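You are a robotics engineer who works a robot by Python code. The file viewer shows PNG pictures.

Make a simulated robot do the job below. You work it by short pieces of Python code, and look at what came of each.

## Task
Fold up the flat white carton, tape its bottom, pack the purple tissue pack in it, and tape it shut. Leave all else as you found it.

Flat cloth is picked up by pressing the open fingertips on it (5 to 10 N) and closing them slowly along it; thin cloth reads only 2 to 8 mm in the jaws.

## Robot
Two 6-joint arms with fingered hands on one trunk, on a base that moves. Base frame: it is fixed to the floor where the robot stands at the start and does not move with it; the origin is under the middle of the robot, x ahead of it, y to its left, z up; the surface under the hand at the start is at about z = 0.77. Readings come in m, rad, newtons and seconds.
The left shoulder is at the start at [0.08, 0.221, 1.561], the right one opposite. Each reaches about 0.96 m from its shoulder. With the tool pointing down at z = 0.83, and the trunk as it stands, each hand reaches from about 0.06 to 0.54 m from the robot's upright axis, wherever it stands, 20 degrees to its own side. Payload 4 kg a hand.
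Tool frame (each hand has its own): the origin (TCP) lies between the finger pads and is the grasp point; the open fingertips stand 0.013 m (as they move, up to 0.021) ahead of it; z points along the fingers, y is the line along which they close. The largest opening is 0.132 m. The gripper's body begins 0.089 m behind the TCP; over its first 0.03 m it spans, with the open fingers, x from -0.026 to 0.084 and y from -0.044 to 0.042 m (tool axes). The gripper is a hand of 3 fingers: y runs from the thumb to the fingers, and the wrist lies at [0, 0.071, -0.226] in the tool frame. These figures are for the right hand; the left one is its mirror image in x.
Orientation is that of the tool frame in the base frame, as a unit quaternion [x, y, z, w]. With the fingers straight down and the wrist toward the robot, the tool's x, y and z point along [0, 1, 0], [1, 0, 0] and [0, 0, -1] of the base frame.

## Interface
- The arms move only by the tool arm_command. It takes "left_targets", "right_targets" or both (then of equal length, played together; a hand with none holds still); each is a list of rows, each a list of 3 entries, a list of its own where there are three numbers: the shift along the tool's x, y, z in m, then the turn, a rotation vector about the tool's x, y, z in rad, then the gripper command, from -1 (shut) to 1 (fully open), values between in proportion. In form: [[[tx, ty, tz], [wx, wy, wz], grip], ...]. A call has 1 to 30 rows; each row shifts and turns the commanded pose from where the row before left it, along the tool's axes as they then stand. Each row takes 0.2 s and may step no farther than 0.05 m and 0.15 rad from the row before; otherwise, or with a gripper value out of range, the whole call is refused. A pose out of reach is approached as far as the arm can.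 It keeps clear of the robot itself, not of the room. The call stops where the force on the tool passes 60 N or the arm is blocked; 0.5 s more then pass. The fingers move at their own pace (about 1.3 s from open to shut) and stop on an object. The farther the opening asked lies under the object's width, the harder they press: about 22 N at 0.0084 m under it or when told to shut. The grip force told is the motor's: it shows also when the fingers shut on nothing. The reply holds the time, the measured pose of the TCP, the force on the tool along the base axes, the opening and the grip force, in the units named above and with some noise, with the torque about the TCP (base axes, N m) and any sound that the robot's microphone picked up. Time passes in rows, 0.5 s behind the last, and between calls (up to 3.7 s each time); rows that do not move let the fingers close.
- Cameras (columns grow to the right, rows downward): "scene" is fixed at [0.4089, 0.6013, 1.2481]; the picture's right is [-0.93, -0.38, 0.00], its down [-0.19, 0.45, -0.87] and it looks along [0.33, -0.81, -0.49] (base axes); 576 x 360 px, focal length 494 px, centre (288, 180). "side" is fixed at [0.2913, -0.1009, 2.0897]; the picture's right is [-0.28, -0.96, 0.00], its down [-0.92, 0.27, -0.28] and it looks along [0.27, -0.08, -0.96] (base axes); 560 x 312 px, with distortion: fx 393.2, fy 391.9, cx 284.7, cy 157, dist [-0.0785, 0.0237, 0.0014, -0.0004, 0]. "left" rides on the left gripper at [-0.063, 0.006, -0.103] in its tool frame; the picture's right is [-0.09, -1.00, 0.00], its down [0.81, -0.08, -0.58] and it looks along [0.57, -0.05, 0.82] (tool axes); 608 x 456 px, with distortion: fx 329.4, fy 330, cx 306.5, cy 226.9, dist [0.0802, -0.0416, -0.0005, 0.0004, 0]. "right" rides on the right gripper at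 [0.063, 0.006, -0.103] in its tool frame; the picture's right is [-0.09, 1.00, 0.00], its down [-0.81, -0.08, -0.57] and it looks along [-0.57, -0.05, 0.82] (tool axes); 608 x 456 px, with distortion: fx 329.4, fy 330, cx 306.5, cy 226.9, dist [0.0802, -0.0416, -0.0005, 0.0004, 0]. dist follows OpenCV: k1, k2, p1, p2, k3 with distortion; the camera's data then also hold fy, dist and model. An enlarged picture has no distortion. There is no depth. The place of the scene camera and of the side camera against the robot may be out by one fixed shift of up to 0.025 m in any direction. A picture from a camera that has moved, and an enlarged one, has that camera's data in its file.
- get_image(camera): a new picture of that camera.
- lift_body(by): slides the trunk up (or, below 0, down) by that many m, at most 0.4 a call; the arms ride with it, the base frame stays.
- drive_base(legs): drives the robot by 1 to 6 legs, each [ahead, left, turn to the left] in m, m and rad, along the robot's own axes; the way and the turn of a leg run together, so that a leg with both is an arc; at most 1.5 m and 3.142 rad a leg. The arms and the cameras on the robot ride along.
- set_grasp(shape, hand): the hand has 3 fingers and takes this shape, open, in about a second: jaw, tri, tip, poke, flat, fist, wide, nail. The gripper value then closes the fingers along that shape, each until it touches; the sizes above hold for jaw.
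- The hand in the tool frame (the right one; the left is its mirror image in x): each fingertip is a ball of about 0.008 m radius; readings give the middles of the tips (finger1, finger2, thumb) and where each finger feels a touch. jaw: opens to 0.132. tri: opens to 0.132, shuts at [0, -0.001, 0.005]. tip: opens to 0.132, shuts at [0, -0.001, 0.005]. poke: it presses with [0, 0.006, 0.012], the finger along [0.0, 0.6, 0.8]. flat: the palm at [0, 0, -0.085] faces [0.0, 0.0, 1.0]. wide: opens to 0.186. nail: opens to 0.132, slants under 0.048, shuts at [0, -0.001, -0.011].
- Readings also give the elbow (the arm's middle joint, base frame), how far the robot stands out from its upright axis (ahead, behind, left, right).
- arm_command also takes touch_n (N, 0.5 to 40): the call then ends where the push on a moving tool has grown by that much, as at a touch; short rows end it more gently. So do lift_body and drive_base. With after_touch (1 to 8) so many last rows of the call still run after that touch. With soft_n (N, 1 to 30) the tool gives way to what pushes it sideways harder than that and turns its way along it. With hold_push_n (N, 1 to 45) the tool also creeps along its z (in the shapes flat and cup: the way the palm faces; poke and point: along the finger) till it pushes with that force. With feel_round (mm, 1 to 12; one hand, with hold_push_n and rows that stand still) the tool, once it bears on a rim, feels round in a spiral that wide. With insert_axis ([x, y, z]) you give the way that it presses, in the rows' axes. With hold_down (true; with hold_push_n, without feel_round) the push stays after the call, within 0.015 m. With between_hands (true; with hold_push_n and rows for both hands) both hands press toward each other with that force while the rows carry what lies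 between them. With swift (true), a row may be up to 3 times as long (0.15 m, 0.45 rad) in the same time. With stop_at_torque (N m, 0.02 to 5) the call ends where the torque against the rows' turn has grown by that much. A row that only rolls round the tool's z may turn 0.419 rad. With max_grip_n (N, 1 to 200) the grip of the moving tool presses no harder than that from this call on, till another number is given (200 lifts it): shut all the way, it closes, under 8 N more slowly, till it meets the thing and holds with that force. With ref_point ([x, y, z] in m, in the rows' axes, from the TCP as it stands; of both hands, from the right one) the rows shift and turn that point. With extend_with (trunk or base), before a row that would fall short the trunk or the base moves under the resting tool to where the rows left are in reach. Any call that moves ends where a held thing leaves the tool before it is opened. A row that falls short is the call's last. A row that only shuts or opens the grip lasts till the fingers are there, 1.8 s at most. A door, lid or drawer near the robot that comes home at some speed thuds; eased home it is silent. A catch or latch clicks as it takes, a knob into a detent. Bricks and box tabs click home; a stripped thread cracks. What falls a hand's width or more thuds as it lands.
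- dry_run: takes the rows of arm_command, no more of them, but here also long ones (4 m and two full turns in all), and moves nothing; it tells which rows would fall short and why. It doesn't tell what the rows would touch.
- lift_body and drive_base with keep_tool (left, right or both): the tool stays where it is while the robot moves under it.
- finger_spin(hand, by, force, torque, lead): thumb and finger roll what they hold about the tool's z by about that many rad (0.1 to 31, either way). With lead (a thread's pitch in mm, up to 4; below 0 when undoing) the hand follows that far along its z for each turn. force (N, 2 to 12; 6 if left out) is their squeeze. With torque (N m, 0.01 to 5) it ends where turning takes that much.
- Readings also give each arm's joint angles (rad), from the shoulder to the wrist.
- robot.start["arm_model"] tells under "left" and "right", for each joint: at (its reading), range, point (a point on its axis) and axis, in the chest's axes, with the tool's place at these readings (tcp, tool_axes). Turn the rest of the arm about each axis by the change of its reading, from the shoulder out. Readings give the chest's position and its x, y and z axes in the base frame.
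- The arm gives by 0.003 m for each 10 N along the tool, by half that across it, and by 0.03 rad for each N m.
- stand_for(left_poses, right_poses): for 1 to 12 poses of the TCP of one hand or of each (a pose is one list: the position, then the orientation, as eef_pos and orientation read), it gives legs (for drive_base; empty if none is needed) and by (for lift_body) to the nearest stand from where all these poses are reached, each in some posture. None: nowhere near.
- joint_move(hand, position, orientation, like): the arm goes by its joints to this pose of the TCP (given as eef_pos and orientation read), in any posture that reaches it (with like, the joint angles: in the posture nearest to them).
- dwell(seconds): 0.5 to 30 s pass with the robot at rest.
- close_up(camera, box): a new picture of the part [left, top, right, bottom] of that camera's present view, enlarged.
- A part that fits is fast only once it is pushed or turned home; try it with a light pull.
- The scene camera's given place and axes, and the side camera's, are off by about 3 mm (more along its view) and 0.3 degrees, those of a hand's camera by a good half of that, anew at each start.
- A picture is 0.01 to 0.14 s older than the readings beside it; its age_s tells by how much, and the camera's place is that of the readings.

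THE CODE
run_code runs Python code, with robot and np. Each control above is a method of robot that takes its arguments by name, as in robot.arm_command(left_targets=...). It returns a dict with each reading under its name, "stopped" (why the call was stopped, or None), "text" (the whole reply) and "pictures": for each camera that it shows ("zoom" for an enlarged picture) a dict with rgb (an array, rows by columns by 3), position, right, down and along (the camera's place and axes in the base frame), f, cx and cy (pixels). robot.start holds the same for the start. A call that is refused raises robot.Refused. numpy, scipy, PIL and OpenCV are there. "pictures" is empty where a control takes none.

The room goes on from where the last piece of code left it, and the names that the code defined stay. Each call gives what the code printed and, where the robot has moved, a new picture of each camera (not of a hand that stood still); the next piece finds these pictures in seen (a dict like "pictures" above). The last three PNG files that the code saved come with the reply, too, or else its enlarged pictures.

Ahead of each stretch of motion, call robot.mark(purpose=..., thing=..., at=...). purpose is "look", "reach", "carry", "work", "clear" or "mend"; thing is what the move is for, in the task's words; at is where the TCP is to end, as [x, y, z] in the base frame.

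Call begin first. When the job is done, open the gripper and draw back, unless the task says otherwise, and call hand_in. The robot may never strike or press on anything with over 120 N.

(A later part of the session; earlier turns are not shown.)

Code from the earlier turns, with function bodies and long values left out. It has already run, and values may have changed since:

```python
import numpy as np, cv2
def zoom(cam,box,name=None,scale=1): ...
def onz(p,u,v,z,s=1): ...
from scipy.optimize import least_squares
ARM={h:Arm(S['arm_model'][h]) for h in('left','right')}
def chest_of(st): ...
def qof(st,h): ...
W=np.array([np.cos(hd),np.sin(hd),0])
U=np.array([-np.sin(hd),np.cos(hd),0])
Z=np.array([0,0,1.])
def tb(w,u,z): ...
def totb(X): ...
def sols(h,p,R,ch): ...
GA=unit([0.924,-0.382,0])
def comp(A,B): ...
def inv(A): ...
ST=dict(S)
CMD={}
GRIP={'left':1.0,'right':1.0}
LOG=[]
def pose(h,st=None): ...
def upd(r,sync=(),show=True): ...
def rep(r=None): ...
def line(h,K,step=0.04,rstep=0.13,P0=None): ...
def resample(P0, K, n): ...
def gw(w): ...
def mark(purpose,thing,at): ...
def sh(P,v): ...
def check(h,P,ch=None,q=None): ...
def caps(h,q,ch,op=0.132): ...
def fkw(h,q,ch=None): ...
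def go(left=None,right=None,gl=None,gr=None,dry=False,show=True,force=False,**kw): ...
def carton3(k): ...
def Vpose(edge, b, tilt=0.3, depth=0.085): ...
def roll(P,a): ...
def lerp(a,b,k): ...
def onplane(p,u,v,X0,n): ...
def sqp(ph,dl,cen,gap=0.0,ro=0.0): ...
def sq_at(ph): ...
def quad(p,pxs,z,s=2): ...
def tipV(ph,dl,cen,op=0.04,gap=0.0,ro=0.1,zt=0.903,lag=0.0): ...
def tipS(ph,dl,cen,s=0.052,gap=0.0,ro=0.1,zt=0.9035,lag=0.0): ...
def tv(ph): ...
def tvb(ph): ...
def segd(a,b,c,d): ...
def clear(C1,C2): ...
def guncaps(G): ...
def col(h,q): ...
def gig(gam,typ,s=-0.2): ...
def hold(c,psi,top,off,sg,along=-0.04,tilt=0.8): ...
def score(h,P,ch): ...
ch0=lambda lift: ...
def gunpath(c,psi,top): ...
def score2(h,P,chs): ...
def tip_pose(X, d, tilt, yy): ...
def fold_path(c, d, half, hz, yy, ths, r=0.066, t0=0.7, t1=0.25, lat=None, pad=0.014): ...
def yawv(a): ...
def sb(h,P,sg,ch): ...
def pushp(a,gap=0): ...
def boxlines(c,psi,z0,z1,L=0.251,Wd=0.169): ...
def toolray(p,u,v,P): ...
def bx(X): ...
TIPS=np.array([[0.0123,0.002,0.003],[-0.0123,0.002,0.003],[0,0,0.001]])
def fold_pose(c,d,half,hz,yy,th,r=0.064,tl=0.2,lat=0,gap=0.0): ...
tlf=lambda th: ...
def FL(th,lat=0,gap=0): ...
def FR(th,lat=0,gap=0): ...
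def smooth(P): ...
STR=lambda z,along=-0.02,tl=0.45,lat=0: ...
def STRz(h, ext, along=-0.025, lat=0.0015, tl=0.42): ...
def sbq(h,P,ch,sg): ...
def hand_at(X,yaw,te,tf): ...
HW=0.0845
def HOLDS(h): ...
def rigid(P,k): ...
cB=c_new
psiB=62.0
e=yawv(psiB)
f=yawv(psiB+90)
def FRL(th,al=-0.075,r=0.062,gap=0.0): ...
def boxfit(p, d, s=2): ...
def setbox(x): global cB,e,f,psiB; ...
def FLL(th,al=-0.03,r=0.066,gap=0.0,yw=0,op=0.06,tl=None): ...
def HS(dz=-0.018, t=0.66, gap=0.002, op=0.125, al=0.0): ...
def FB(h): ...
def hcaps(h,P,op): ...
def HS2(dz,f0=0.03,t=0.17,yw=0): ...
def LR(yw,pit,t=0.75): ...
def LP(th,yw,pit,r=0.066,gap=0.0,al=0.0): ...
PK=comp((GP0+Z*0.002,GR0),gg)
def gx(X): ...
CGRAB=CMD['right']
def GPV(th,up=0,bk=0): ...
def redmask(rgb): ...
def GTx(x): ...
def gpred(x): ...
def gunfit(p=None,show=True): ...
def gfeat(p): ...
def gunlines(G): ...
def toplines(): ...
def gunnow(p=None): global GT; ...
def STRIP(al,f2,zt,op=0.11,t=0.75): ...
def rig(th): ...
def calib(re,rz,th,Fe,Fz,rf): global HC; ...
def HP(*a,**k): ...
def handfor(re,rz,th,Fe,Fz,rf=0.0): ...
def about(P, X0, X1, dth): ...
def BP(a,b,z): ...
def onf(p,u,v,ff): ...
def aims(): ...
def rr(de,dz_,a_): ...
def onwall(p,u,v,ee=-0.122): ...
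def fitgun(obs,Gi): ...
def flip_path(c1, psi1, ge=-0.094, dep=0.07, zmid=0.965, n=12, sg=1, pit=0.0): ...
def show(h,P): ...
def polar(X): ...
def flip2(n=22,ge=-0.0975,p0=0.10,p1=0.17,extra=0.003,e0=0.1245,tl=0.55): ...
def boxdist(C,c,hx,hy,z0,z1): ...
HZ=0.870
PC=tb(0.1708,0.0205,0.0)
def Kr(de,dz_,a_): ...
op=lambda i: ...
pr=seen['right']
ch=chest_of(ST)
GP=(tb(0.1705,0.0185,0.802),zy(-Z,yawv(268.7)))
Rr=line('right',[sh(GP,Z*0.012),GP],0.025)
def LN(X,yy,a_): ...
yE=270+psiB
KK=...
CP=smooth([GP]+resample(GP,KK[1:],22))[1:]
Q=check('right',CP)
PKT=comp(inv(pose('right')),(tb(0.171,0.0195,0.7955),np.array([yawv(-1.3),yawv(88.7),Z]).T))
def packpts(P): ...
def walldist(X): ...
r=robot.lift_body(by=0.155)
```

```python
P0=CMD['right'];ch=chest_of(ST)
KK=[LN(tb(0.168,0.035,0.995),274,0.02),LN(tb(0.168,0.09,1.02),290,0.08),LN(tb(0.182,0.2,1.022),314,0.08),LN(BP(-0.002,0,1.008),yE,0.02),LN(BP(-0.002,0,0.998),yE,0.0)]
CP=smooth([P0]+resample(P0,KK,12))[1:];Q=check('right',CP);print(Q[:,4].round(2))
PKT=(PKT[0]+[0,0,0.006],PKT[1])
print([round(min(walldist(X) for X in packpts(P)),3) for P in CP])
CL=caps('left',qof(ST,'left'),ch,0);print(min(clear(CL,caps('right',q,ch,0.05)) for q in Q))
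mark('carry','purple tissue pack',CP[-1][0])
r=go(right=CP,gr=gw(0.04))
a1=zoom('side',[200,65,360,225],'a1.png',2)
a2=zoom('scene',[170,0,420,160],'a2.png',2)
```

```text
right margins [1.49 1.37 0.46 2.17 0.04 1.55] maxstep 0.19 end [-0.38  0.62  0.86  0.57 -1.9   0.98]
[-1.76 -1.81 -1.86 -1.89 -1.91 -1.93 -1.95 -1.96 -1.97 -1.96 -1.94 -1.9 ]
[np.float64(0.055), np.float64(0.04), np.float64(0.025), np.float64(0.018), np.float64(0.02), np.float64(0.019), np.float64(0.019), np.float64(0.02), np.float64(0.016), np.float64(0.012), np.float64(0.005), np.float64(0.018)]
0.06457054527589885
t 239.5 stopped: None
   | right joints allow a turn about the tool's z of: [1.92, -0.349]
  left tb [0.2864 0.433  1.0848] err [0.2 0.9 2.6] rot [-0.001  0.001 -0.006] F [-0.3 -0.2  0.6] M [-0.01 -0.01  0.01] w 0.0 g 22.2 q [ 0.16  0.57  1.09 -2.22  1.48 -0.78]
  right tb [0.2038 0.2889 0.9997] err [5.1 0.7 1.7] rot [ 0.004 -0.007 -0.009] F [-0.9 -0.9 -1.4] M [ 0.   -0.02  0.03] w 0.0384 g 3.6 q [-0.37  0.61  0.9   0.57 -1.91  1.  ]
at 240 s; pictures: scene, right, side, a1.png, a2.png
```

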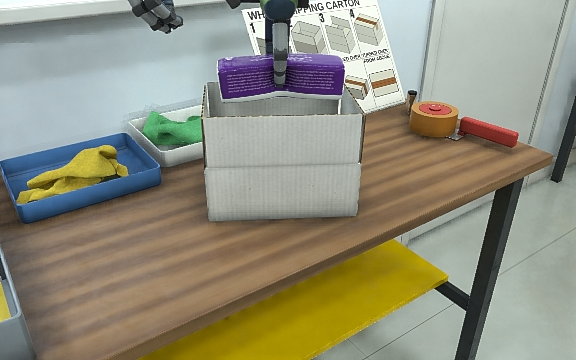

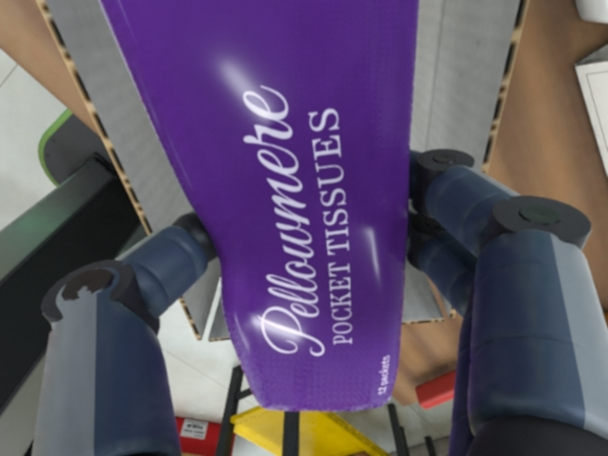

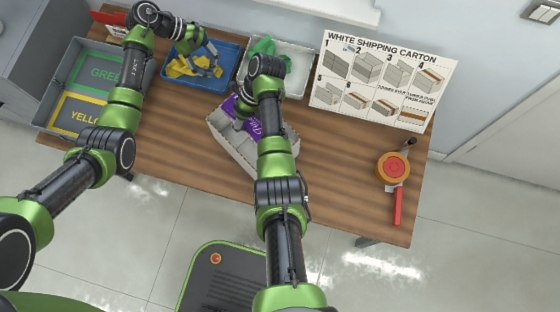

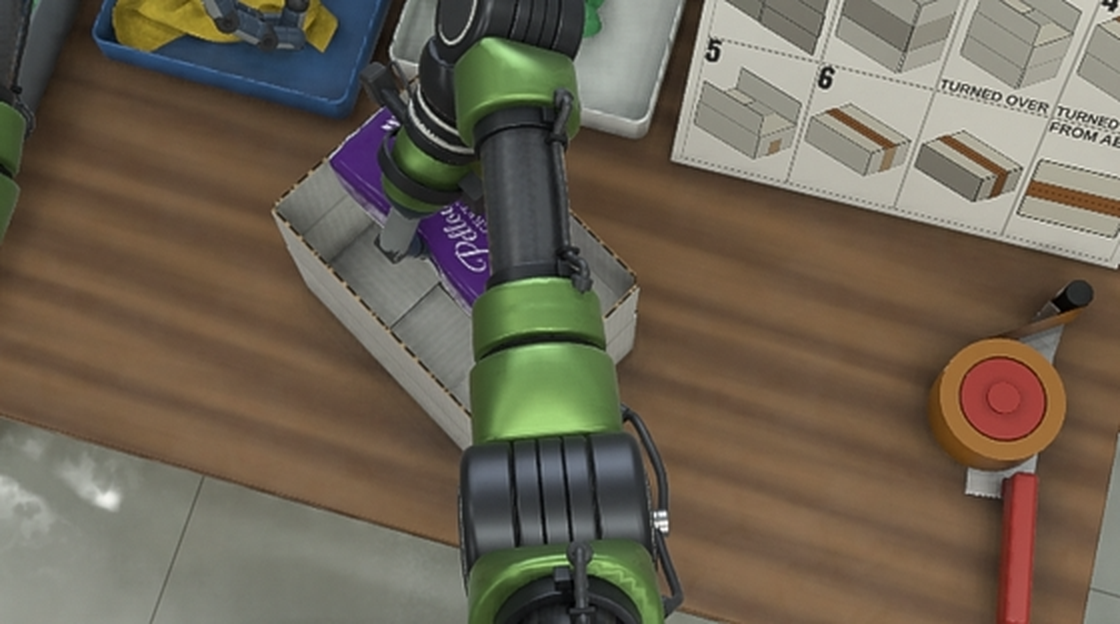

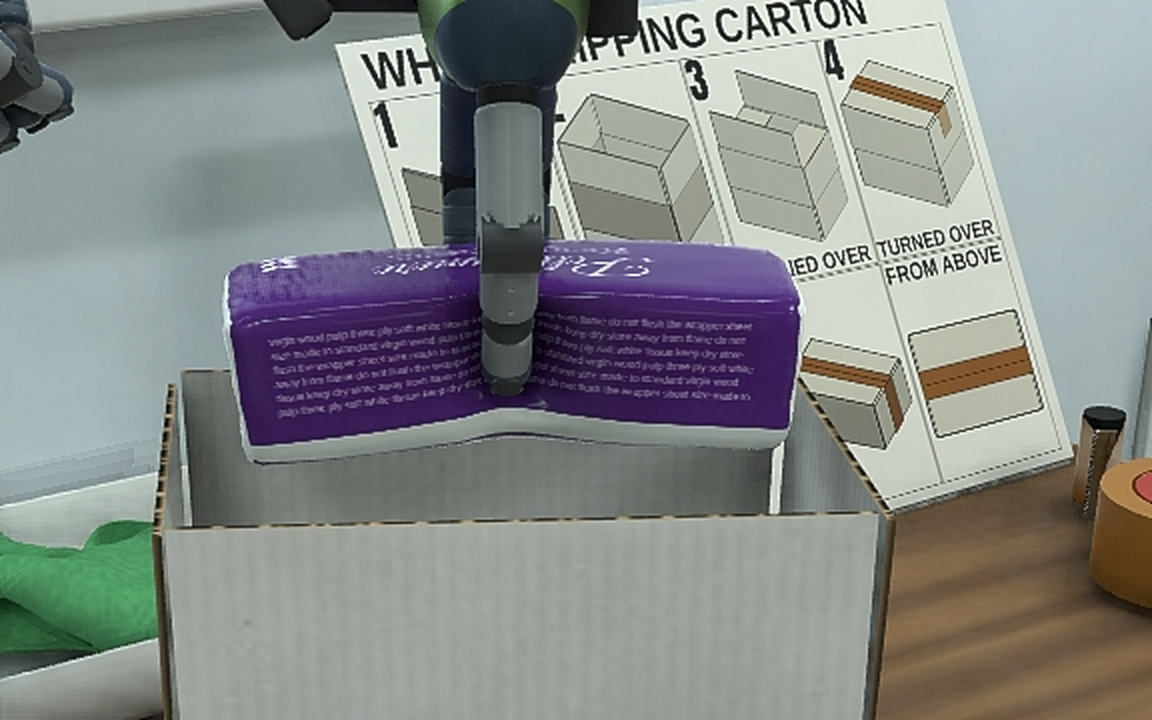

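```python
print(ST['chest position'],ST['trunk travel left (down, up)'])
from PIL import Image
for c in ['scene','side','right']:
    p=robot.get_image(camera=c)['pictures'][c]
    Image.fromarray(p['rgb']).resize((p['rgb'].shape[1]*2,p['rgb'].shape[0]*2),Image.LANCZOS).save(f'/tmp/{c}.png')
```

```text
[0.2324, 0.162, 1.5758] [-0.829, 0.011]
at 240 s; pictures: scene.png, side.png, right.png
```

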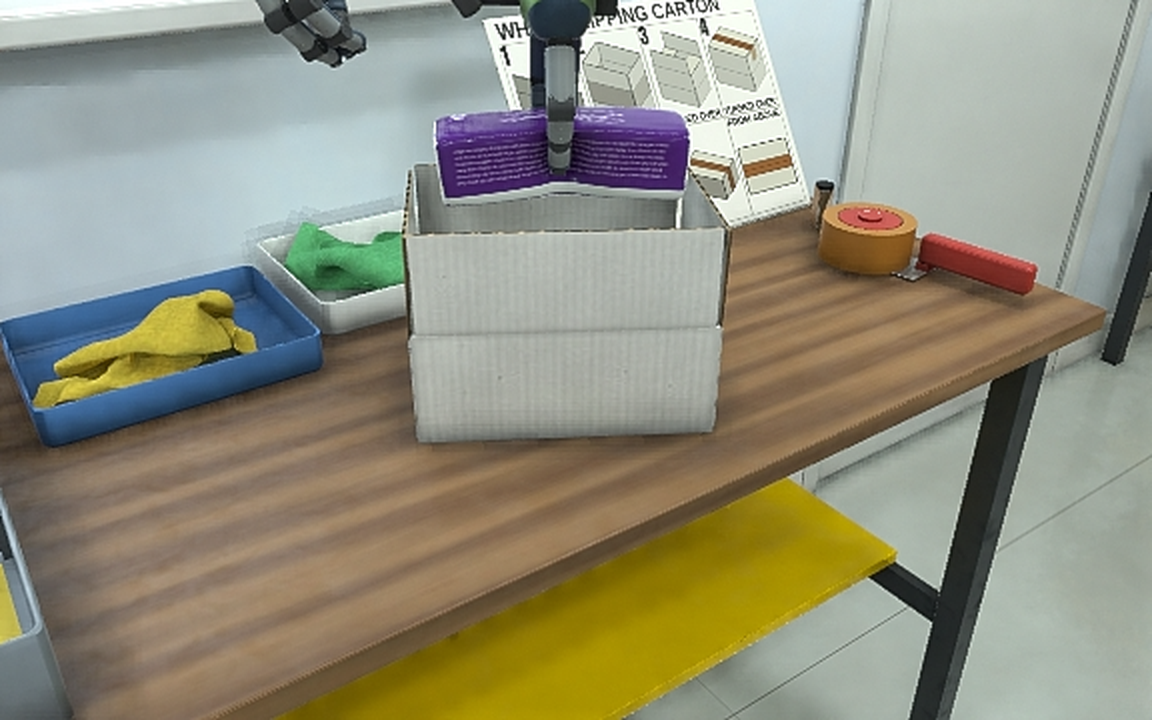

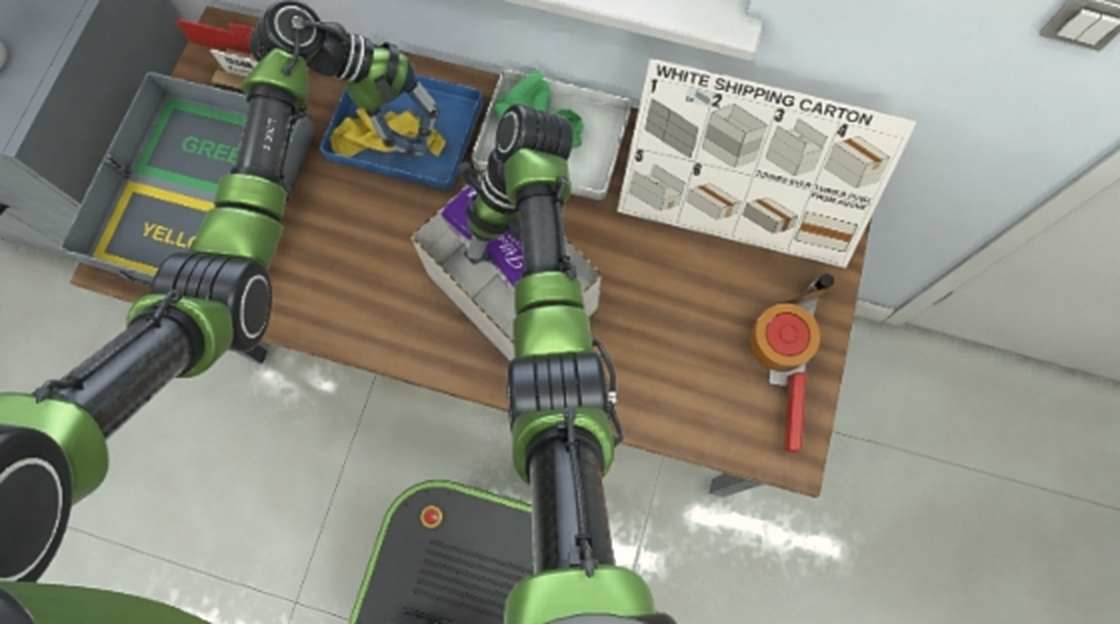

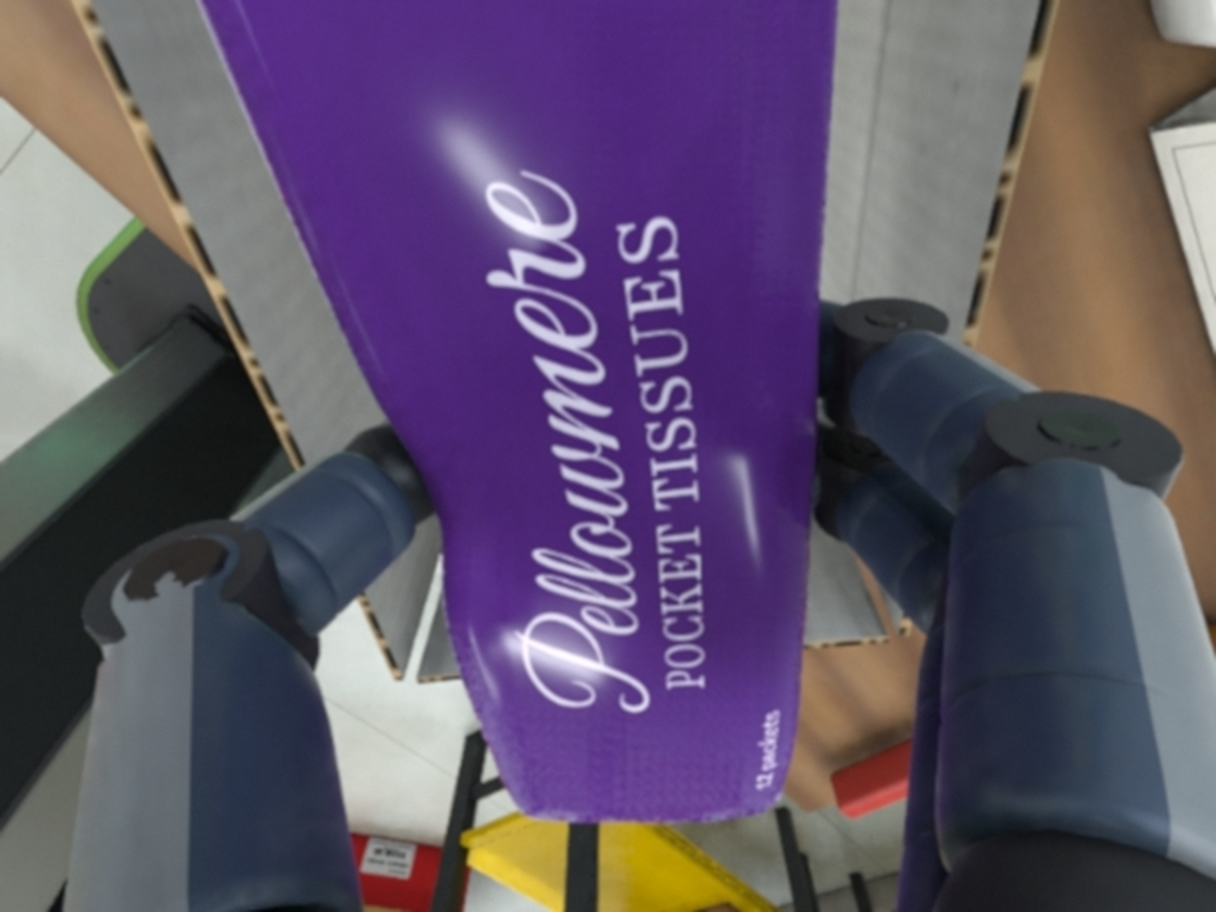

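```python
ch0=chest_of(ST);chL=(ch0[0]-Z*0.155,ch0[1])
P1=sh(CMD['right'],-Z*0.155);PD=(np.r_[P1[0][:2],0.812],P1[1]);PL1=sh(CMD['left'],-Z*0.155)
print(bx(P1[0]),bx(pose('right')[0]),bx(PL1[0]),bx(FL(0,0,0.02)[0]),bx(FR(0,0,0.02)[0]))
qR=qof(ST,'right');qL=qof(ST,'left')
Q=check('right',[P1,PD],chL,qR)
print('clear',clear(caps('right',Q[-1],chL,0.085),caps('left',qL,chL,0)))
def yawpose(X,yy,lean=0,ld=None):
    R=zy(-Z,yawv(yy))
    return X,(rv(np.cross(-Z,ld)*lean)@R if ld is not None else R)
FR0=FR(0,0,0.02)
y0=329.1
c0=bx(PD[0])
K=[(BP(c0[0],c0[1],0.872),PD[1])]
for ee,zz,yy,ln in [(-0.005,0.905,305,0.05),(-0.015,0.94,280,0.1),(-0.035,0.97,255,0.15),(-0.065,0.988,230,0.22),(-0.1,0.992,205,0.3),(-0.135,0.987,180,0.38),(-0.157,0.965,160,0.45)]:
    K.append(yawpose(BP(c0[0]+ee,c0[1],zz),yy,ln,e))
K.append(FR0)
PE=resample(PD,K,30)
Qe=check('right',PE,chL,Q[-1]);print(Qe[:,3:].round(2).T)
print([round(min(walldist(a_+(b_-a_)*t_)-r_ for a_,b_,r_ in hcaps('right',P,0.085 if i<3 else 0.03) for t_ in np.linspace(0,1,5)),3) for i,P in enumerate([PD]+PE)])
print([round(clear(caps('right',q,chL,0.05),caps('left',qL,chL,0)),3) for q in Qe])
print([round(float(np.linalg.norm(lg(b[1]@a[1].T))),3) for a,b in zip([PD]+PE[:-1],PE)])
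```

```text
[-0.002 -0.     0.843] [ 0.0013 -0.004   0.9997] [ 0.1664 -0.0013  0.9272] [ 0.1664 -0.0013  0.9272] [-0.1673 -0.0013  0.9267]
right margins [1.49 1.51 0.3  2.3  0.11 2.02] maxstep 0.16 end [-0.37  0.66  0.7   0.55 -1.8   0.91]
clear 0.06186536179708229
right margins [ 1.49  0.94  0.35  2.09  0.03 -1.15] maxstep 0.12 end [-0.19 -0.21  2.13 -0.21 -1.15  4.15]
[[ 0.57  0.61  0.66  0.7   0.73  0.75  0.77  0.77  0.77  0.76  0.74  0.71  0.68  0.65  0.61  0.56  0.51  0.46  0.41  0.35  0.28  0.22  0.16  0.1   0.04 -0.02
  -0.07 -0.12 -0.17 -0.21]
 [-1.91 -1.98 -1.95 -1.92 -1.88 -1.83 -1.79 -1.74 -1.69 -1.64 -1.59 -1.54 -1.5  -1.45 -1.41 -1.36 -1.32 -1.28 -1.25 -1.22 -1.19 -1.17 -1.16 -1.16 -1.15 -1.15
  -1.15 -1.15 -1.15 -1.15]
 [ 0.99  1.07  1.19  1.3   1.41  1.52  1.63  1.73  1.83  1.93  2.03  2.13  2.24  2.33  2.43  2.53  2.64  2.74  2.85  2.96  3.07  3.19  3.3   3.42  3.54  3.66
   3.78  3.9   4.03  4.15]]
[np.float64(0.009), np.float64(0.009), np.float64(0.009), np.float64(0.025), np.float64(0.024), np.float64(0.025), np.float64(0.026), np.float64(0.029), np.float64(0.033), np.float64(0.037), np.float64(0.041), np.float64(0.045), np.float64(0.042), np.float64(0.04), np.float64(0.035), np.float64(0.032), np.float64(0.029), np.float64(0.026), np.float64(0.02), np.float64(0.014), np.float64(0.012), np.float64(0.011), np.float64(0.013), np.float64(0.014), np.float64(0.016), np.float64(0.015), np.float64(0.012), np.float64(0.015), np.float64(0.015), np.float64(0.016), np.float64(0.018)]
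[np.float64(0.067), np.float64(0.08), np.float64(0.091), np.float64(0.101), np.float64(0.112), np.float64(0.123), np.float64(0.126), np.float64(0.125), np.float64(0.125), np.float64(0.128), np.float64(0.132), np.float64(0.137), np.float64(0.143), np.float64(0.151), np.float64(0.16), np.float64(0.17), np.float64(0.18), np.float64(0.19), np.float64(0.201), np.float64(0.212), np.float64(0.223), np.float64(0.234), np.float64(0.245), np.float64(0.257), np.float64(0.266), np.float64(0.275), np.float64(0.278), np.float64(0.278), np.float64(0.277), np.float64(0.278)]
[0.0, 0.036, 0.116, 0.116, 0.116, 0.116, 0.116, 0.116, 0.116, 0.116, 0.116, 0.116, 0.116, 0.116, 0.116, 0.116, 0.116, 0.116, 0.116, 0.116, 0.116, 0.116, 0.116, 0.116, 0.116, 0.116, 0.116, 0.116, 0.116, 0.116]
at 240 s; pictures: none, as the robot has not moved
```

```python
K=[(BP(c0[0],c0[1],0.872),PD[1])]
for ee,zz,yy,ln in [(-0.005,0.905,350,0.09),(-0.015,0.94,372,0.18),(-0.035,0.97,395,0.25),(-0.065,0.988,418,0.3),(-0.1,0.992,441,0.35),(-0.135,0.987,464,0.4),(-0.159,0.965,485,0.45)]:
    K.append(yawpose(BP(c0[0]+ee,c0[1],zz),yy,ln,unit(e-f*0.8*max(0,1-(yy-329)/110))))
K.append(FR0)
PE=resample(PD,K,28)
Qe=check('right',PE,chL,Q[-1]);print(Qe[:,3:].round(2).T)
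print([round(float(min(walldist(a_+(b_-a_)*t_)-r_ for a_,b_,r_ in hcaps('right',P,0.085 if i<3 else 0.03) for t_ in np.linspace(0,1,5))),3) for i,P in enumerate([PD]+PE)])
print([round(float(clear(caps('right',q,chL,0.05),caps('left',qL,chL,0))),3) for q in Qe])
print([round(float(np.linalg.norm(lg(b[1]@a[1].T))),3) for a,b in zip([PD]+PE[:-1],PE)],[round(float(col('right',q)),3) for q in Qe])
```

```text
right margins [ 1.44  0.94  0.39  2.29 -0.43  0.87] maxstep 0.17 end [-0.19 -0.21  2.13 -0.21 -1.15 -2.13]
[[ 0.57  0.57  0.53  0.49  0.44  0.38  0.31  0.24  0.16  0.07 -0.02 -0.11 -0.2  -0.28 -0.36 -0.41 -0.45 -0.47 -0.48 -0.49 -0.49 -0.47 -0.44 -0.41 -0.37 -0.32
  -0.27 -0.21]
 [-1.92 -2.01 -2.07 -2.13 -2.19 -2.25 -2.3  -2.34 -2.38 -2.41 -2.43 -2.43 -2.43 -2.41 -2.39 -2.34 -2.29 -2.24 -2.17 -2.09 -2.01 -1.92 -1.81 -1.69 -1.57 -1.44
  -1.29 -1.15]
 [ 0.99  1.01  0.91  0.81  0.71  0.59  0.47  0.34  0.19  0.03 -0.13 -0.29 -0.46 -0.63 -0.79 -0.93 -1.07 -1.2  -1.31 -1.41 -1.51 -1.6  -1.68 -1.76 -1.85 -1.93
  -2.02 -2.13]]
[0.009, 0.009, 0.009, 0.025, 0.026, 0.027, 0.029, 0.032, 0.038, 0.041, 0.046, 0.045, 0.04, 0.033, 0.029, 0.026, 0.023, 0.017, 0.013, 0.011, 0.012, 0.016, 0.018, 0.014, 0.011, 0.009, 0.009, 0.013, 0.018]
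[0.067, 0.08, 0.088, 0.098, 0.11, 0.123, 0.122, 0.122, 0.126, 0.131, 0.137, 0.145, 0.154, 0.165, 0.176, 0.187, 0.196, 0.206, 0.216, 0.226, 0.231, 0.236, 0.24, 0.247, 0.255, 0.261, 0.268, 0.278]
[0.0, 0.039, 0.117, 0.117, 0.117, 0.117, 0.117, 0.117, 0.117, 0.117, 0.117, 0.117, 0.117, 0.117, 0.117, 0.117, 0.117, 0.117, 0.117, 0.117, 0.117, 0.117, 0.117, 0.117, 0.117, 0.117, 0.117, 0.117] [0.296, 0.292, 0.288, 0.284, 0.28, 0.276, 0.272, 0.268, 0.264, 0.26, 0.256, 0.252, 0.248, 0.244, 0.241, 0.236, 0.231, 0.226, 0.219, 0.211, 0.201, 0.192, 0.18, 0.167, 0.154, 0.14, 0.126, 0.113]
at 240 s; pictures: none, as the robot has not moved
```

```python
def wpose(h,X,w,ch,q0):
    r=least_squares(lambda x:fkw(h,np.r_[x,w],ch)[0]-X,q0[:3]);q=np.r_[r.x,w];return fkw(h,q,ch),q
def wpath(h,keys,ch,q0,start,goal,n):
    from scipy.interpolate import CubicSpline
    A=np.array([np.r_[X,w] for X,w in keys]);d=np.array([max(np.linalg.norm(b[:3]-a[:3])/0.035,np.linalg.norm(b[3:]-a[3:])/0.13) for a,b in zip(A[:-1],A[1:])]);s=np.r_[0,np.cumsum(d)]/d.sum()
    from scipy.interpolate import PchipInterpolator
    F_=PchipInterpolator(s,A);P=[];q=q0;ts=np.linspace(0,1,61)
    for t_ in ts:
        a=F_(t_);P_,q=wpose(h,a[:3],a[3:],ch,q);P.append(P_)
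    d0=start[0]-P[0][0];d1=goal[0]-P[-1][0];w0=lg(start[1]@P[0][1].T);w1=lg(goal[1]@P[-1][1].T)
    P=[(p+d0*(1-t_)+d1*t_,rv(w0*(1-t_)+w1*t_)@R) for (p,R),t_ in zip(P,ts)]
    return resample(P[0],P[1:],n)
qD=Q[-1];qF=Qe[-1]
keys=[(PD[0],qD[3:]),(BP(c0[0],c0[1],0.865),[0.56,-1.92,0.99]),(BP(c0[0],c0[1]-0.006,0.92),[0.54,-1.93,0.98]),(BP(-0.015,-0.01,0.975),[0.48,-1.92,0.75]),(BP(-0.045,-0.008,1.0),[0.35,-1.82,0.15]),(BP(-0.09,-0.004,1.0),[0.16,-1.62,-0.6]),(BP(-0.135,-0.002,0.99),[-0.02,-1.42,-1.3]),(BP(-0.163,-0.001,0.965),[-0.14,-1.25,-1.8]),(FR0[0],qF[3:])]
PE=wpath('right',keys,chL,qD,PD,FR0,29)
Qe=check('right',PE,chL,qD)
print([round(float(min(walldist(a_+(b_-a_)*t_)-r_ for a_,b_,r_ in hcaps('right',P,0.085 if i<3 else 0.03)+caps('right',q,chL)[2:5] for t_ in np.linspace(0,1,5))),3) for i,(P,q) in enumerate(zip(PE,Qe))])
print([round(float(clear(caps('right',q,chL,0.05),caps('left',qL,chL,0))),3) for q in Qe])
print([round(float(np.linalg.norm(lg(b[1]@a[1].T))),3) for a,b in zip([PD]+PE[:-1],PE)],[round(float(col('right',q)),3) for q in Qe])
for P in PE[::2]: print(bx(P[0]).round(3),(np.array([e,f,Z])@P[1][:,2]).round(2))
```

```text
right margins [ 1.48  0.94  0.31  2.25 -0.46  0.87] maxstep 0.18 end [-0.19 -0.21  2.13 -0.21 -1.15 -2.13]
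[0.008, 0.005, 0.001, 0.031, 0.04, 0.045, 0.049, 0.052, 0.054, 0.05, 0.041, 0.033, 0.026, 0.022, 0.018, 0.013, 0.01, 0.009, 0.01, 0.013, 0.016, 0.021, 0.024, 0.022, 0.018, 0.014, 0.013, 0.016, 0.018]
[0.059, 0.069, 0.084, 0.099, 0.12, 0.142, 0.161, 0.167, 0.172, 0.178, 0.185, 0.192, 0.199, 0.207, 0.215, 0.223, 0.232, 0.238, 0.244, 0.25, 0.256, 0.262, 0.268, 0.273, 0.277, 0.279, 0.281, 0.283, 0.278]
[0.095, 0.073, 0.027, 0.112, 0.13, 0.13, 0.13, 0.13, 0.13, 0.13, 0.13, 0.13, 0.13, 0.13, 0.13, 0.13, 0.13, 0.13, 0.13, 0.13, 0.13, 0.13, 0.13, 0.13, 0.13, 0.13, 0.13, 0.13, 0.13] [0.31, 0.316, 0.314, 0.313, 0.309, 0.304, 0.299, 0.293, 0.287, 0.281, 0.274, 0.266, 0.259, 0.251, 0.244, 0.236, 0.228, 0.22, 0.212, 0.204, 0.195, 0.185, 0.174, 0.163, 0.152, 0.142, 0.132, 0.122, 0.113]
[-0.002 -0.     0.852] [-0.08  0.04 -1.  ]
[-0.003 -0.007  0.932] [-0.16  0.06 -0.98]
[-0.02  -0.01   0.982] [-0.04  0.04 -1.  ]
[-0.034 -0.009  0.996] [ 0.13  0.01 -0.99]
[-0.048 -0.008  1.   ] [ 0.3  -0.01 -0.95]
[-0.064 -0.006  1.   ] [ 0.44 -0.01 -0.9 ]
[-0.079 -0.005  1.   ] [ 0.56  0.01 -0.83]
[-0.094 -0.004  1.   ] [ 0.64  0.04 -0.77]
[-0.11  -0.003  0.998] [ 0.69  0.09 -0.72]
[-0.125 -0.002  0.994] [ 0.7   0.13 -0.7 ]
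[-0.138 -0.002  0.989] [ 0.69  0.16 -0.7 ]
[-0.152 -0.001  0.98 ] [ 0.66  0.17 -0.73]
[-0.162 -0.001  0.968] [ 0.62  0.15 -0.77]
[-0.166 -0.001  0.951] [ 0.55  0.09 -0.83]
[-0.167 -0.001  0.927] [ 0.48  0.   -0.88]
at 240 s; pictures: none, as the robot has not moved
```

```python
print(qD,qF)
print(Qe.round(2).T)
for X,w in keys:
    P_,q=wpose('right',X,w,chL,qD);print(bx(P_[0]).round(3),q.round(2),(np.array([e,f,Z])@P_[1][:,2]).round(2),(np.array([e,f,Z])@P_[1][:,1]).round(2))
print(ARM['right'].rng)
```

```text
[-0.3736  0.6564  0.7007  0.5479 -1.7962  0.9122] [-0.1871 -0.2109  2.1304 -0.2059 -1.1518 -2.134 ]
[[-0.38 -0.38 -0.38 -0.37 -0.36 -0.35 -0.33 -0.31 -0.3  -0.28 -0.26 -0.24 -0.22 -0.2  -0.18 -0.16 -0.14 -0.12 -0.1  -0.09 -0.08 -0.07 -0.07 -0.07 -0.08 -0.1
  -0.12 -0.15 -0.19]
 [ 0.71  0.76  0.75  0.72  0.67  0.61  0.56  0.51  0.47  0.42  0.37  0.33  0.29  0.25  0.21  0.18  0.15  0.12  0.09  0.06  0.04  0.01 -0.03 -0.06 -0.09 -0.12
  -0.15 -0.18 -0.21]
 [ 0.71  0.72  0.86  1.03  1.18  1.3   1.41  1.5   1.59  1.66  1.73  1.79  1.84  1.89  1.93  1.96  1.99  2.02  2.04  2.06  2.09  2.11  2.13  2.14  2.15  2.16
   2.16  2.15  2.13]
 [ 0.56  0.57  0.59  0.62  0.62  0.6   0.58  0.55  0.5   0.45  0.39  0.33  0.28  0.24  0.19  0.16  0.13  0.1   0.08  0.06  0.04  0.02  0.01 -0.01 -0.04 -0.07
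  -0.1  -0.15 -0.21]
 [-1.93 -2.04 -2.16 -2.3  -2.38 -2.43 -2.45 -2.47 -2.47 -2.46 -2.44 -2.42 -2.38 -2.34 -2.29 -2.23 -2.17 -2.11 -2.04 -1.97 -1.9  -1.82 -1.73 -1.65 -1.56 -1.46
  -1.36 -1.26 -1.15]
 [ 1.    1.08  1.14  1.1   1.01  0.89  0.76  0.62  0.46  0.29  0.12 -0.05 -0.22 -0.39 -0.55 -0.71 -0.86 -1.   -1.14 -1.27 -1.4  -1.52 -1.63 -1.74 -1.84 -1.93
  -2.01 -2.08 -2.13]]
[-0.002  0.     0.812] [-0.37  0.66  0.7   0.55 -1.8   0.91] [-0.  0. -1.] [ 0. -1. -0.]
[-0.002  0.     0.865] [-0.38  0.86  0.45  0.56 -1.92  0.99] [-0.16  0.11 -0.98] [-0.   -0.99 -0.11]
[-0.002 -0.006  0.92 ] [-0.38  1.09  0.11  0.54 -1.93  0.98] [-0.25  0.16 -0.95] [ 0.   -0.99 -0.17]
[-0.015 -0.01   0.975] [-0.35  1.33 -0.25  0.48 -1.92  0.75] [-0.23  0.21 -0.95] [ 0.15 -0.96 -0.24]
[-0.045 -0.008  1.   ] [-0.29  1.52 -0.61  0.35 -1.82  0.15] [-0.01  0.3  -0.95] [ 0.51 -0.82 -0.26]
[-0.09  -0.004  1.   ] [-0.19 -0.12  2.15  0.16 -1.62 -0.6 ] [ 0.87 -0.25 -0.43] [ 0.45 -0.01  0.9 ]
[-0.135 -0.002  0.99 ] [-0.12 -0.2   2.22 -0.02 -1.42 -1.3 ] [ 0.83 -0.09 -0.55] [0.48 0.6  0.63]
[-0.163 -0.001  0.965] [-0.13 -0.23  2.22 -0.14 -1.25 -1.8 ] [ 0.67 -0.03 -0.74] [0.32 0.91 0.26]
[-0.167 -0.001  0.927] [-0.19  1.4  -0.72 -0.21 -1.15 -2.13] [-0.21  0.78 -0.59] [0.42 0.62 0.67]
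[[-1.8675  1.8675]
 [-1.1519  2.1642]
 [ 0.0349  2.5656]
 [-2.8623  2.8623]
 [-2.0071  2.0071]
 [-3.002   3.002 ]]
at 240 s; pictures: none, as the robot has not moved
```

```python
print('CGRAB',totb(CGRAB[0]),[q.round(2) for q in sols('right',*CGRAB,chL)])
print('PK',totb(PK[0]),[q.round(2) for q in sols('right',*PK,chL)])
prePK=sh(PK,-GA*0.02+Z*0.085);print([q.round(2) for q in sols('right',*prePK,chL)])
for th in(6,60,88): print('FRL',th,[q.round(2) for q in sols('right',*FRL(th,-0.065,0.066),chL)])
for th in(0,50,100): print('FR',th,[q.round(2) for q in sols('right',*FR(th),chL)])
print((np.array([e,f,Z])@FRL(60)[1]).round(2));print(np.array([W,U,Z])@CGRAB[1])
print(TIPS)
```

```text
CGRAB [ 0.1428 -0.2198  0.7995] [array([ 1.01,  0.36,  0.63,  1.2 , -1.72, -0.46]), array([ 1.01,  0.36,  0.63, -1.94,  1.72,  2.68])]
PK [ 0.1368 -0.2183  0.7995] [array([ 1.02,  0.34,  0.67,  1.19, -1.73, -0.45]), array([ 1.02,  0.34,  0.67, -1.95,  1.73,  2.69])]
[array([ 1.07,  0.15,  1.21,  1.26, -1.9 , -0.11]), array([ 1.07,  0.15,  1.21, -1.88,  1.9 ,  3.03])]
FRL 6 [array([-0.07,  0.72,  0.87,  0.22, -1.66, -2.33]), array([-0.07,  0.72,  0.87, -2.92,  1.66,  0.81])]
FRL 60 [array([-0.17,  0.39,  1.42,  0.09, -1.61, -2.21]), array([-0.17,  0.39,  1.42, -3.06,  1.61,  0.93])]
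FRL 88 [array([-0.22,  0.28,  1.51, -0.01, -1.49, -2.15]), array([-0.22,  0.28,  1.51,  3.13,  1.49,  0.99])]
FR 0 [array([-0.24, -0.17,  2.1 , -0.24, -1.17, -2.09]), array([-0.24, -0.17,  2.1 ,  2.9 ,  1.17,  1.06])]
FR 50 [array([-0.4 , -0.01,  1.94, -0.42, -1.32, -2.01]), array([-0.4 , -0.01,  1.93,  2.72,  1.32,  1.13])]
FR 100 [array([-0.51,  0.15,  1.65, -0.55, -1.37, -1.94]), array([-0.51,  0.15,  1.65,  2.59,  1.37,  1.21])]
[[-0.96  0.05  0.28]
 [ 0.2   0.81  0.56]
 [-0.2   0.59 -0.78]]
[[ 0.2824  0.1726  0.9436]
 [ 0.0495 -0.985   0.1654]
 [ 0.958   0.     -0.2867]]
[[ 0.0123  0.002   0.003 ]
 [-0.0123  0.002   0.003 ]
 [ 0.      0.      0.001 ]]
at 240 s; pictures: none, as the robot has not moved
```

```python
def FR2(th,lat=0,gap=0,yy=270): return fold_pose(cB,e,0.1255,HZ,yawv(yy),th,r=0.06,tl=tlf(th),lat=-f*lat,gap=gap)
def FRL2(th,al=-0.075,r=0.062,gap=0.0,yy=270):
    k=np.clip(th/90,0,1);te=0.35;tf=0.92-0.45*k
    zz=unit(-Z+e*np.tan(te)+f*np.tan(tf));R=rv(unit(np.cross(-Z,zz))*np.arccos(-zz[2]))@zy(-Z,yawv(yy))
    a=np.radians(th);u=f*np.sin(a)+Z*np.cos(a);n=-f*np.cos(a)+Z*np.sin(a)
    T=TIPS@R.T;i=np.argmin(T@n);X=np.r_[cB[:2],HZ]-f*HW+u*r+n*(0.0095+gap)+e*al
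    return X-(T[i]-e*((T[i]-T.mean(0))@e)),R
def q1(h,P,ch,sg=-1):
    s=[q for q in sols(h,*P,ch) if q[4]*sg>0 and q[2]>0];return s[0] if s else None
LHS=HS2(-0.0145,0.02,0.23,13);LHo=HS2(0.03,0.02,0.23,13)
for yy in(245,255,265,275,285,295,305):
    out=[]
    for nm,P,PLf,op in [('FR0',FR2(0,0,0.02,yy),FL(0),0),('FR50',FR2(50,0,0,yy),FL(50),0),('FR100',FR2(100,0,0,yy),FL(100),0),('L6',FRL2(6,-0.065,0.066,0,yy),LHS,0.165),('L60',FRL2(60,-0.065,0.066,0,yy),LHS,0.165),('L88',FRL2(88,-0.065,0.056,0,yy),LP(88,8,6,0.063,0,-0.012),0.06)]:
        q=q1('right',P,chL)
        out.append((nm,None if q is None else q[3:].round(2).tolist(),round(float(clear(hcaps('right',P,0),hcaps('left',PLf,op))),3)))
    print(yy,out)
print('old',[round(float(clear(hcaps('right',P,0),hcaps('left',PLf,op))),3) for P,PLf,op in [(FR(100),FL(100),0),(FRL(6,-0.065,0.066),LHS,0.165),(FRL(60,-0.065,0.066),LHS,0.165),(FRL(88,-0.065,0.056),LP(88,8,6,0.063,0,-0.012),0.06)]])
```

```text
245 [('FR0', [1.11, -1.35, 1.89], 0.263), ('FR50', [0.86, -1.25, 2.1], 0.142), ('FR100', [0.69, -1.21, 2.18], 0.071), ('L6', None, 0.083), ('L60', [1.18, -1.53, 2.27], 0.008), ('L88', [1.12, -1.44, 2.17], 0.004)]
255 [('FR0', [1.14, -1.49, 1.73], 0.266), ('FR50', [0.92, -1.37, 1.93], 0.144), ('FR100', [0.76, -1.31, 2.01], 0.069), ('L6', None, 0.083), ('L60', [1.24, -1.61, 2.03], 0.025), ('L88', [1.18, -1.53, 2.0], 0.003)]
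265 [('FR0', [1.16, -1.62, 1.59], 0.269), ('FR50', [0.96, -1.49, 1.78], 0.147), ('FR100', [0.8, -1.42, 1.85], 0.069), ('L6', None, 0.082), ('L60', [1.28, -1.7, 1.87], 0.026), ('L88', [1.22, -1.62, 1.83], 0.003)]
275 [('FR0', [1.15, -1.74, 1.45], 0.273), ('FR50', [0.98, -1.61, 1.64], 0.151), ('FR100', [0.82, -1.53, 1.71], 0.067), ('L6', None, 0.08), ('L60', [1.3, -1.8, 1.7], 0.026), ('L88', [1.24, -1.72, 1.67], 0.002)]
285 [('FR0', [1.13, -1.85, 1.32], 0.275), ('FR50', [0.98, -1.72, 1.5], 0.155), ('FR100', [0.83, -1.63, 1.57], 0.055), ('L6', None, 0.079), ('L60', [1.3, -1.9, 1.54], 0.027), ('L88', [1.23, -1.82, 1.51], 0.003)]
295 [('FR0', [1.09, -1.95, 1.19], 0.276), ('FR50', [0.96, -1.83, 1.37], 0.159), ('FR100', [0.82, -1.74, 1.44], 0.043), ('L6', None, 0.079), ('L60', [1.27, -1.99, 1.37], 0.027), ('L88', [1.19, -1.92, 1.31], 0.016)]
305 [('FR0', [1.05, -2.04, 1.06], 0.276), ('FR50', [0.93, -1.93, 1.24], 0.155), ('FR100', [0.8, -1.83, 1.3], 0.033), ('L6', None, 0.079), ('L60', [1.22, -2.08, 1.19], 0.027), ('L88', [1.15, -2.01, 1.14], 0.014)]
old [0.064, 0.075, 0.02, 0.014]
at 240 s; pictures: none, as the robot has not moved
```

```python
def FRL2(th,al=-0.072,r=0.066,gap=0.0,yy=272):
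    te=0.42;tf=np.interp(th,[0,60,90],[0.58,0.58,0.55])
    zz=unit(-Z+e*np.tan(te)+f*np.tan(tf));R=rv(unit(np.cross(-Z,zz))*np.arccos(-zz[2]))@zy(-Z,yawv(yy))
    a=np.radians(th);u=f*np.sin(a)+Z*np.cos(a);n=-f*np.cos(a)+Z*np.sin(a)
    T=TIPS@R.T;i=np.argmin(T@n);X=np.r_[cB[:2],HZ]-f*HW+u*r+n*(0.0095+gap)+e*al
    return X-(T[i]-e*((T[i]-T.mean(0))@e)),R
LSL=sh(LP(88,8,6,0.063,0,-0.012),e*0.016-f*0.03)
for yy in(262,272,282):
    out=[]
    for nm,P,PLf,op in [('L0g',FRL2(0,gap=0.02,yy=yy),LHS,0.165),('L6',FRL2(6,yy=yy),LHS,0.165),('L60',FRL2(60,yy=yy),LHS,0.165),('L88',FRL2(88,r=0.056,yy=yy),LP(88,8,6,0.063,0,-0.012),0.06),('sl',FRL2(88,r=0.056,yy=yy),LSL,0.06)]:
        q=q1('right',P,chL)
        out.append((nm,None if q is None else q[2:].round(2).tolist(),round(float(clear(hcaps('right',P,0),hcaps('left',PLf,op))),3)))
    print(yy,out)
print('old sl',clear(hcaps('right',FRL(88,-0.065,0.056),0),hcaps('left',LSL,0.06)))
FR0=FR2(0,0,0.02,268)
K=[(BP(c0[0],c0[1],0.862),PD[1])]
for ee,zz,yy,ln in [(-0.004,0.9,313,0.03),(-0.018,0.94,295,0.1),(-0.05,0.975,281,0.2),(-0.095,0.992,272,0.3),(-0.138,0.988,268,0.4),(-0.162,0.965,268,0.47)]:
    K.append(yawpose(BP(c0[0]+ee,c0[1],zz),yy,ln,e))
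K.append(FR0)
PE=resample(PD,K,16)
Qe=check('right',PE,chL,qD);print(Qe[:,4].round(2))
print([round(float(min(walldist(a_+(b_-a_)*t_)-r_ for a_,b_,r_ in hcaps('right',P,0.085 if i<4 else 0.03)+caps('right',q,chL)[2:5] for t_ in np.linspace(0,1,5))),3) for i,(P,q) in enumerate(zip(PE,Qe))])
print([round(float(P[0][2]),3) for P in PE])
```

```text
262 [('L0g', [0.74, 1.28, -1.69, 1.76], 0.105), ('L6', [0.94, 1.29, -1.7, 1.84], 0.084), ('L60', [1.13, 1.3, -1.66, 1.88], 0.025), ('L88', [1.18, 1.29, -1.62, 1.85], 0.007), ('sl', [1.18, 1.29, -1.62, 1.85], -0.005)]
272 [('L0g', [0.62, 1.28, -1.79, 1.57], 0.103), ('L6', [0.85, 1.31, -1.8, 1.67], 0.082), ('L60', [1.06, 1.32, -1.76, 1.72], 0.025), ('L88', [1.11, 1.31, -1.72, 1.69], 0.006), ('sl', [1.11, 1.31, -1.72, 1.69], -0.005)]
282 [('L0g', [0.45, 1.25, -1.87, 1.35], 0.101), ('L6', [0.76, 1.3, -1.89, 1.5], 0.081), ('L60', [0.99, 1.33, -1.86, 1.57], 0.026), ('L88', [1.03, 1.3, -1.82, 1.52], 0.007), ('sl', [1.03, 1.3, -1.82, 1.52], -0.003)]
old sl -0.0065484530352467995
right margins [1.49 1.09 0.46 1.71 0.05 1.11] maxstep 0.14 end [ 0.12 -0.06  1.9   1.16 -1.66  1.55]
[-1.9  -1.96 -1.95 -1.94 -1.92 -1.89 -1.86 -1.83 -1.8  -1.77 -1.75 -1.72 -1.7  -1.68 -1.67 -1.66]
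[0.009, 0.009, 0.008, 0.008, 0.025, 0.026, 0.031, 0.035, 0.038, 0.034, 0.023, 0.012, 0.013, 0.018, 0.01, 0.004]
[0.842, 0.867, 0.88, 0.893, 0.906, 0.918, 0.93, 0.943, 0.956, 0.969, 0.98, 0.989, 0.99, 0.983, 0.961, 0.93]
at 240 s; pictures: none, as the robot has not moved
```

```python
mark('carry','purple tissue pack',PD[0])
z0={h:pose(h)[0][2] for h in ARM}
r=robot.lift_body(by=-0.155)
for h in ARM: CMD[h]=sh(CMD[h],-Z*0.155)
upd(r);print(bx(pose('right')[0]),bx(pose('left')[0]),ST['chest position'],FB('right'))
```

```text
t 242.3 stopped: None
  left tb [0.2846 0.4328 0.9283] err [-1.6  0.7  1.1] rot [-0.001  0.001 -0.006] F [-0.4 -0.4 -0.1] M [ 0.    0.05 -0.01] w 0.0 g 21.9 q [ 0.17  0.57  1.09 -2.22  1.48 -0.78]
  right tb [0.2032 0.2895 0.8449] err [4.5 1.3 1.9] rot [ 0.003 -0.006 -0.009] F [ 0.6  0.3 -2. ] M [ 0.02 -0.02 -0.02] w 0.042 g 6.3 q [-0.37  0.61  0.9   0.57 -1.91  1.  ]
[ 0.0015 -0.0032  0.8449] [0.1662 0.0005 0.9283] [0.2327, 0.1629, 1.4226] (array([ 0.6, -0.4, -2. ]), array([-0.  , -0.03, -0.02]))
at 242 s; pictures: scene, right, left, side
```

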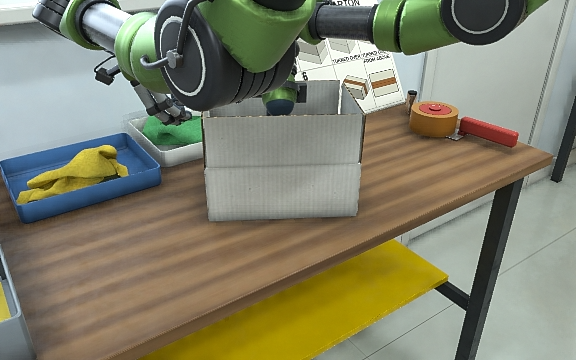

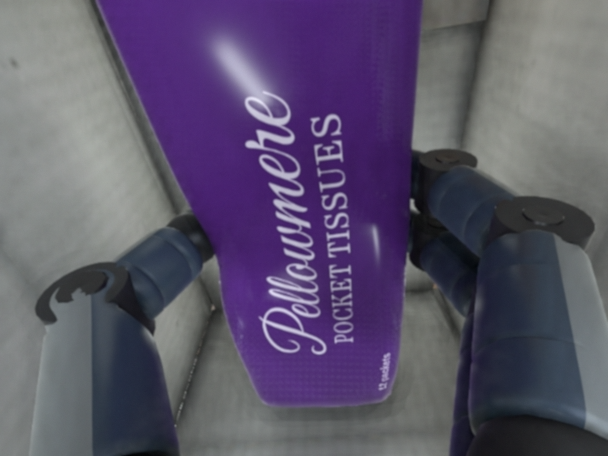

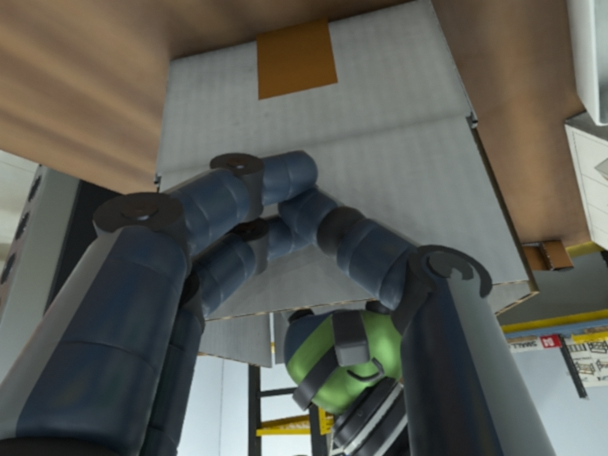

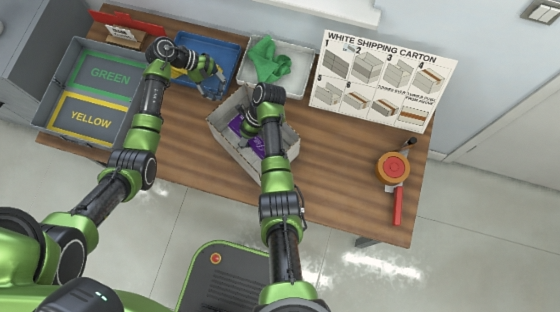

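```python
P=[sh(CMD['right'],-Z*d) for d in(0.012,0.022,0.028,0.031)]
r=go(right=P);print(bx(pose('right')[0]),FB('right'))
```

```text
t 244.7 stopped: None
   | right joints allow a turn about the tool's z of: [1.92, -0.698]
  left tb [0.2856 0.4329 0.9294] err [-0.6  0.9  2.2] rot [-0.001  0.001 -0.006] F [ 0.4 -0.2  0. ] M [-0.03  0.03  0.01] w 0.0 g 22.3 q [ 0.16  0.57  1.09 -2.22  1.48 -0.78]
  right tb [0.2023 0.2889 0.8136] err [3.6 0.7 1.6] rot [ 0.004 -0.004 -0.009] F [-0.5  0.3 -1.9] M [-0.02 -0.01  0.02] w 0.039 g 2.4 q [-0.37  0.64  0.74  0.55 -1.8   0.93]
[ 0.0005 -0.0027  0.8136] (array([-0. ,  0.6, -1.9]), array([-0.02,  0.01,  0.02]))
at 245 s; pictures: scene, right, side
```

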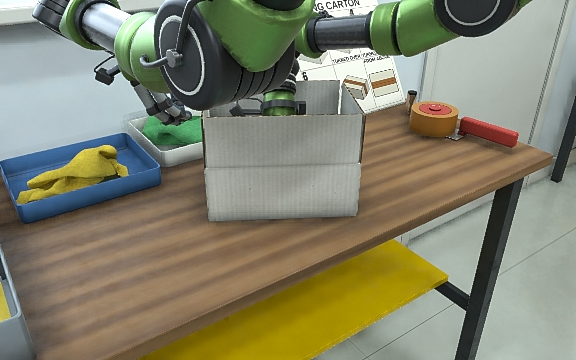

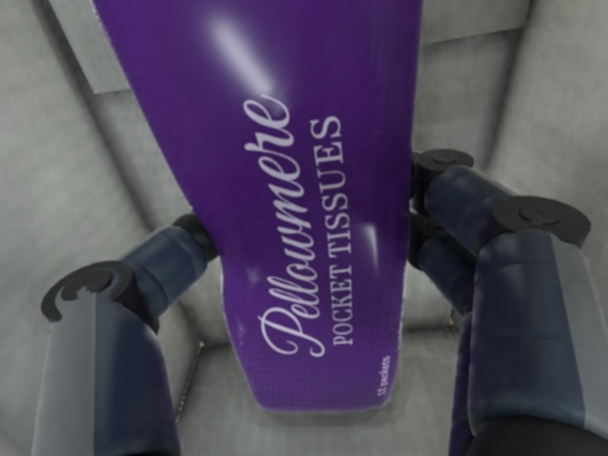

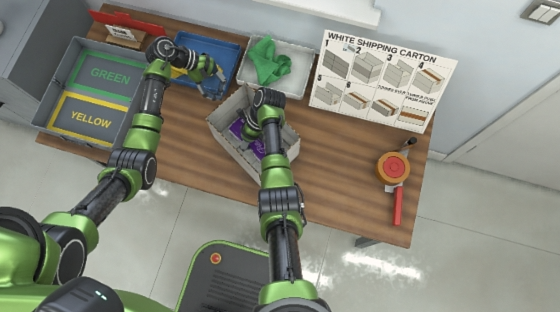

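```python
Pd=sh(CMD['right'],-Z*0.007)
mark('carry','purple tissue pack',Pd[0])
g0=GRIP['right']
r=go(right=[sh(CMD['right'],-Z*0.005),Pd,Pd,Pd],gr=[g0,g0,g0,gw(0.084)]);print(bx(pose('right')[0]),FB('right'))
```

```text
t 246.3 stopped: None
   | left_mean force: [-0.13, -0.14, -0.06]
   | right_mean force: [-0.15, 0.1, 0.22]
   | right joints allow a turn about the tool's z of: [1.92, -0.524]
  left tb [0.2856 0.4329 0.9295] err [-0.6  0.9  2.3] rot [-0.001  0.001 -0.006] F [-0.   0.2  1. ] M [ 0.03 -0.05  0.  ] w 0.0 g 22.0 q [ 0.16  0.57  1.09 -2.22  1.48 -0.78]
  right tb [0.2043 0.2879 0.807 ] err [ 5.6 -0.2  2. ] rot [ 0.003 -0.006 -0.009] F [ 0.5 -0.   1. ] M [-0.01  0.02 -0.03] w 0.0845 g 0.1 q [-0.37  0.66  0.69  0.55 -1.78  0.91]
[ 0.0007 -0.005   0.807 ] (array([ 0.2, -0.4,  1. ]), array([ 0.01,  0.02, -0.03]))
at 246 s; pictures: scene, right, side
```

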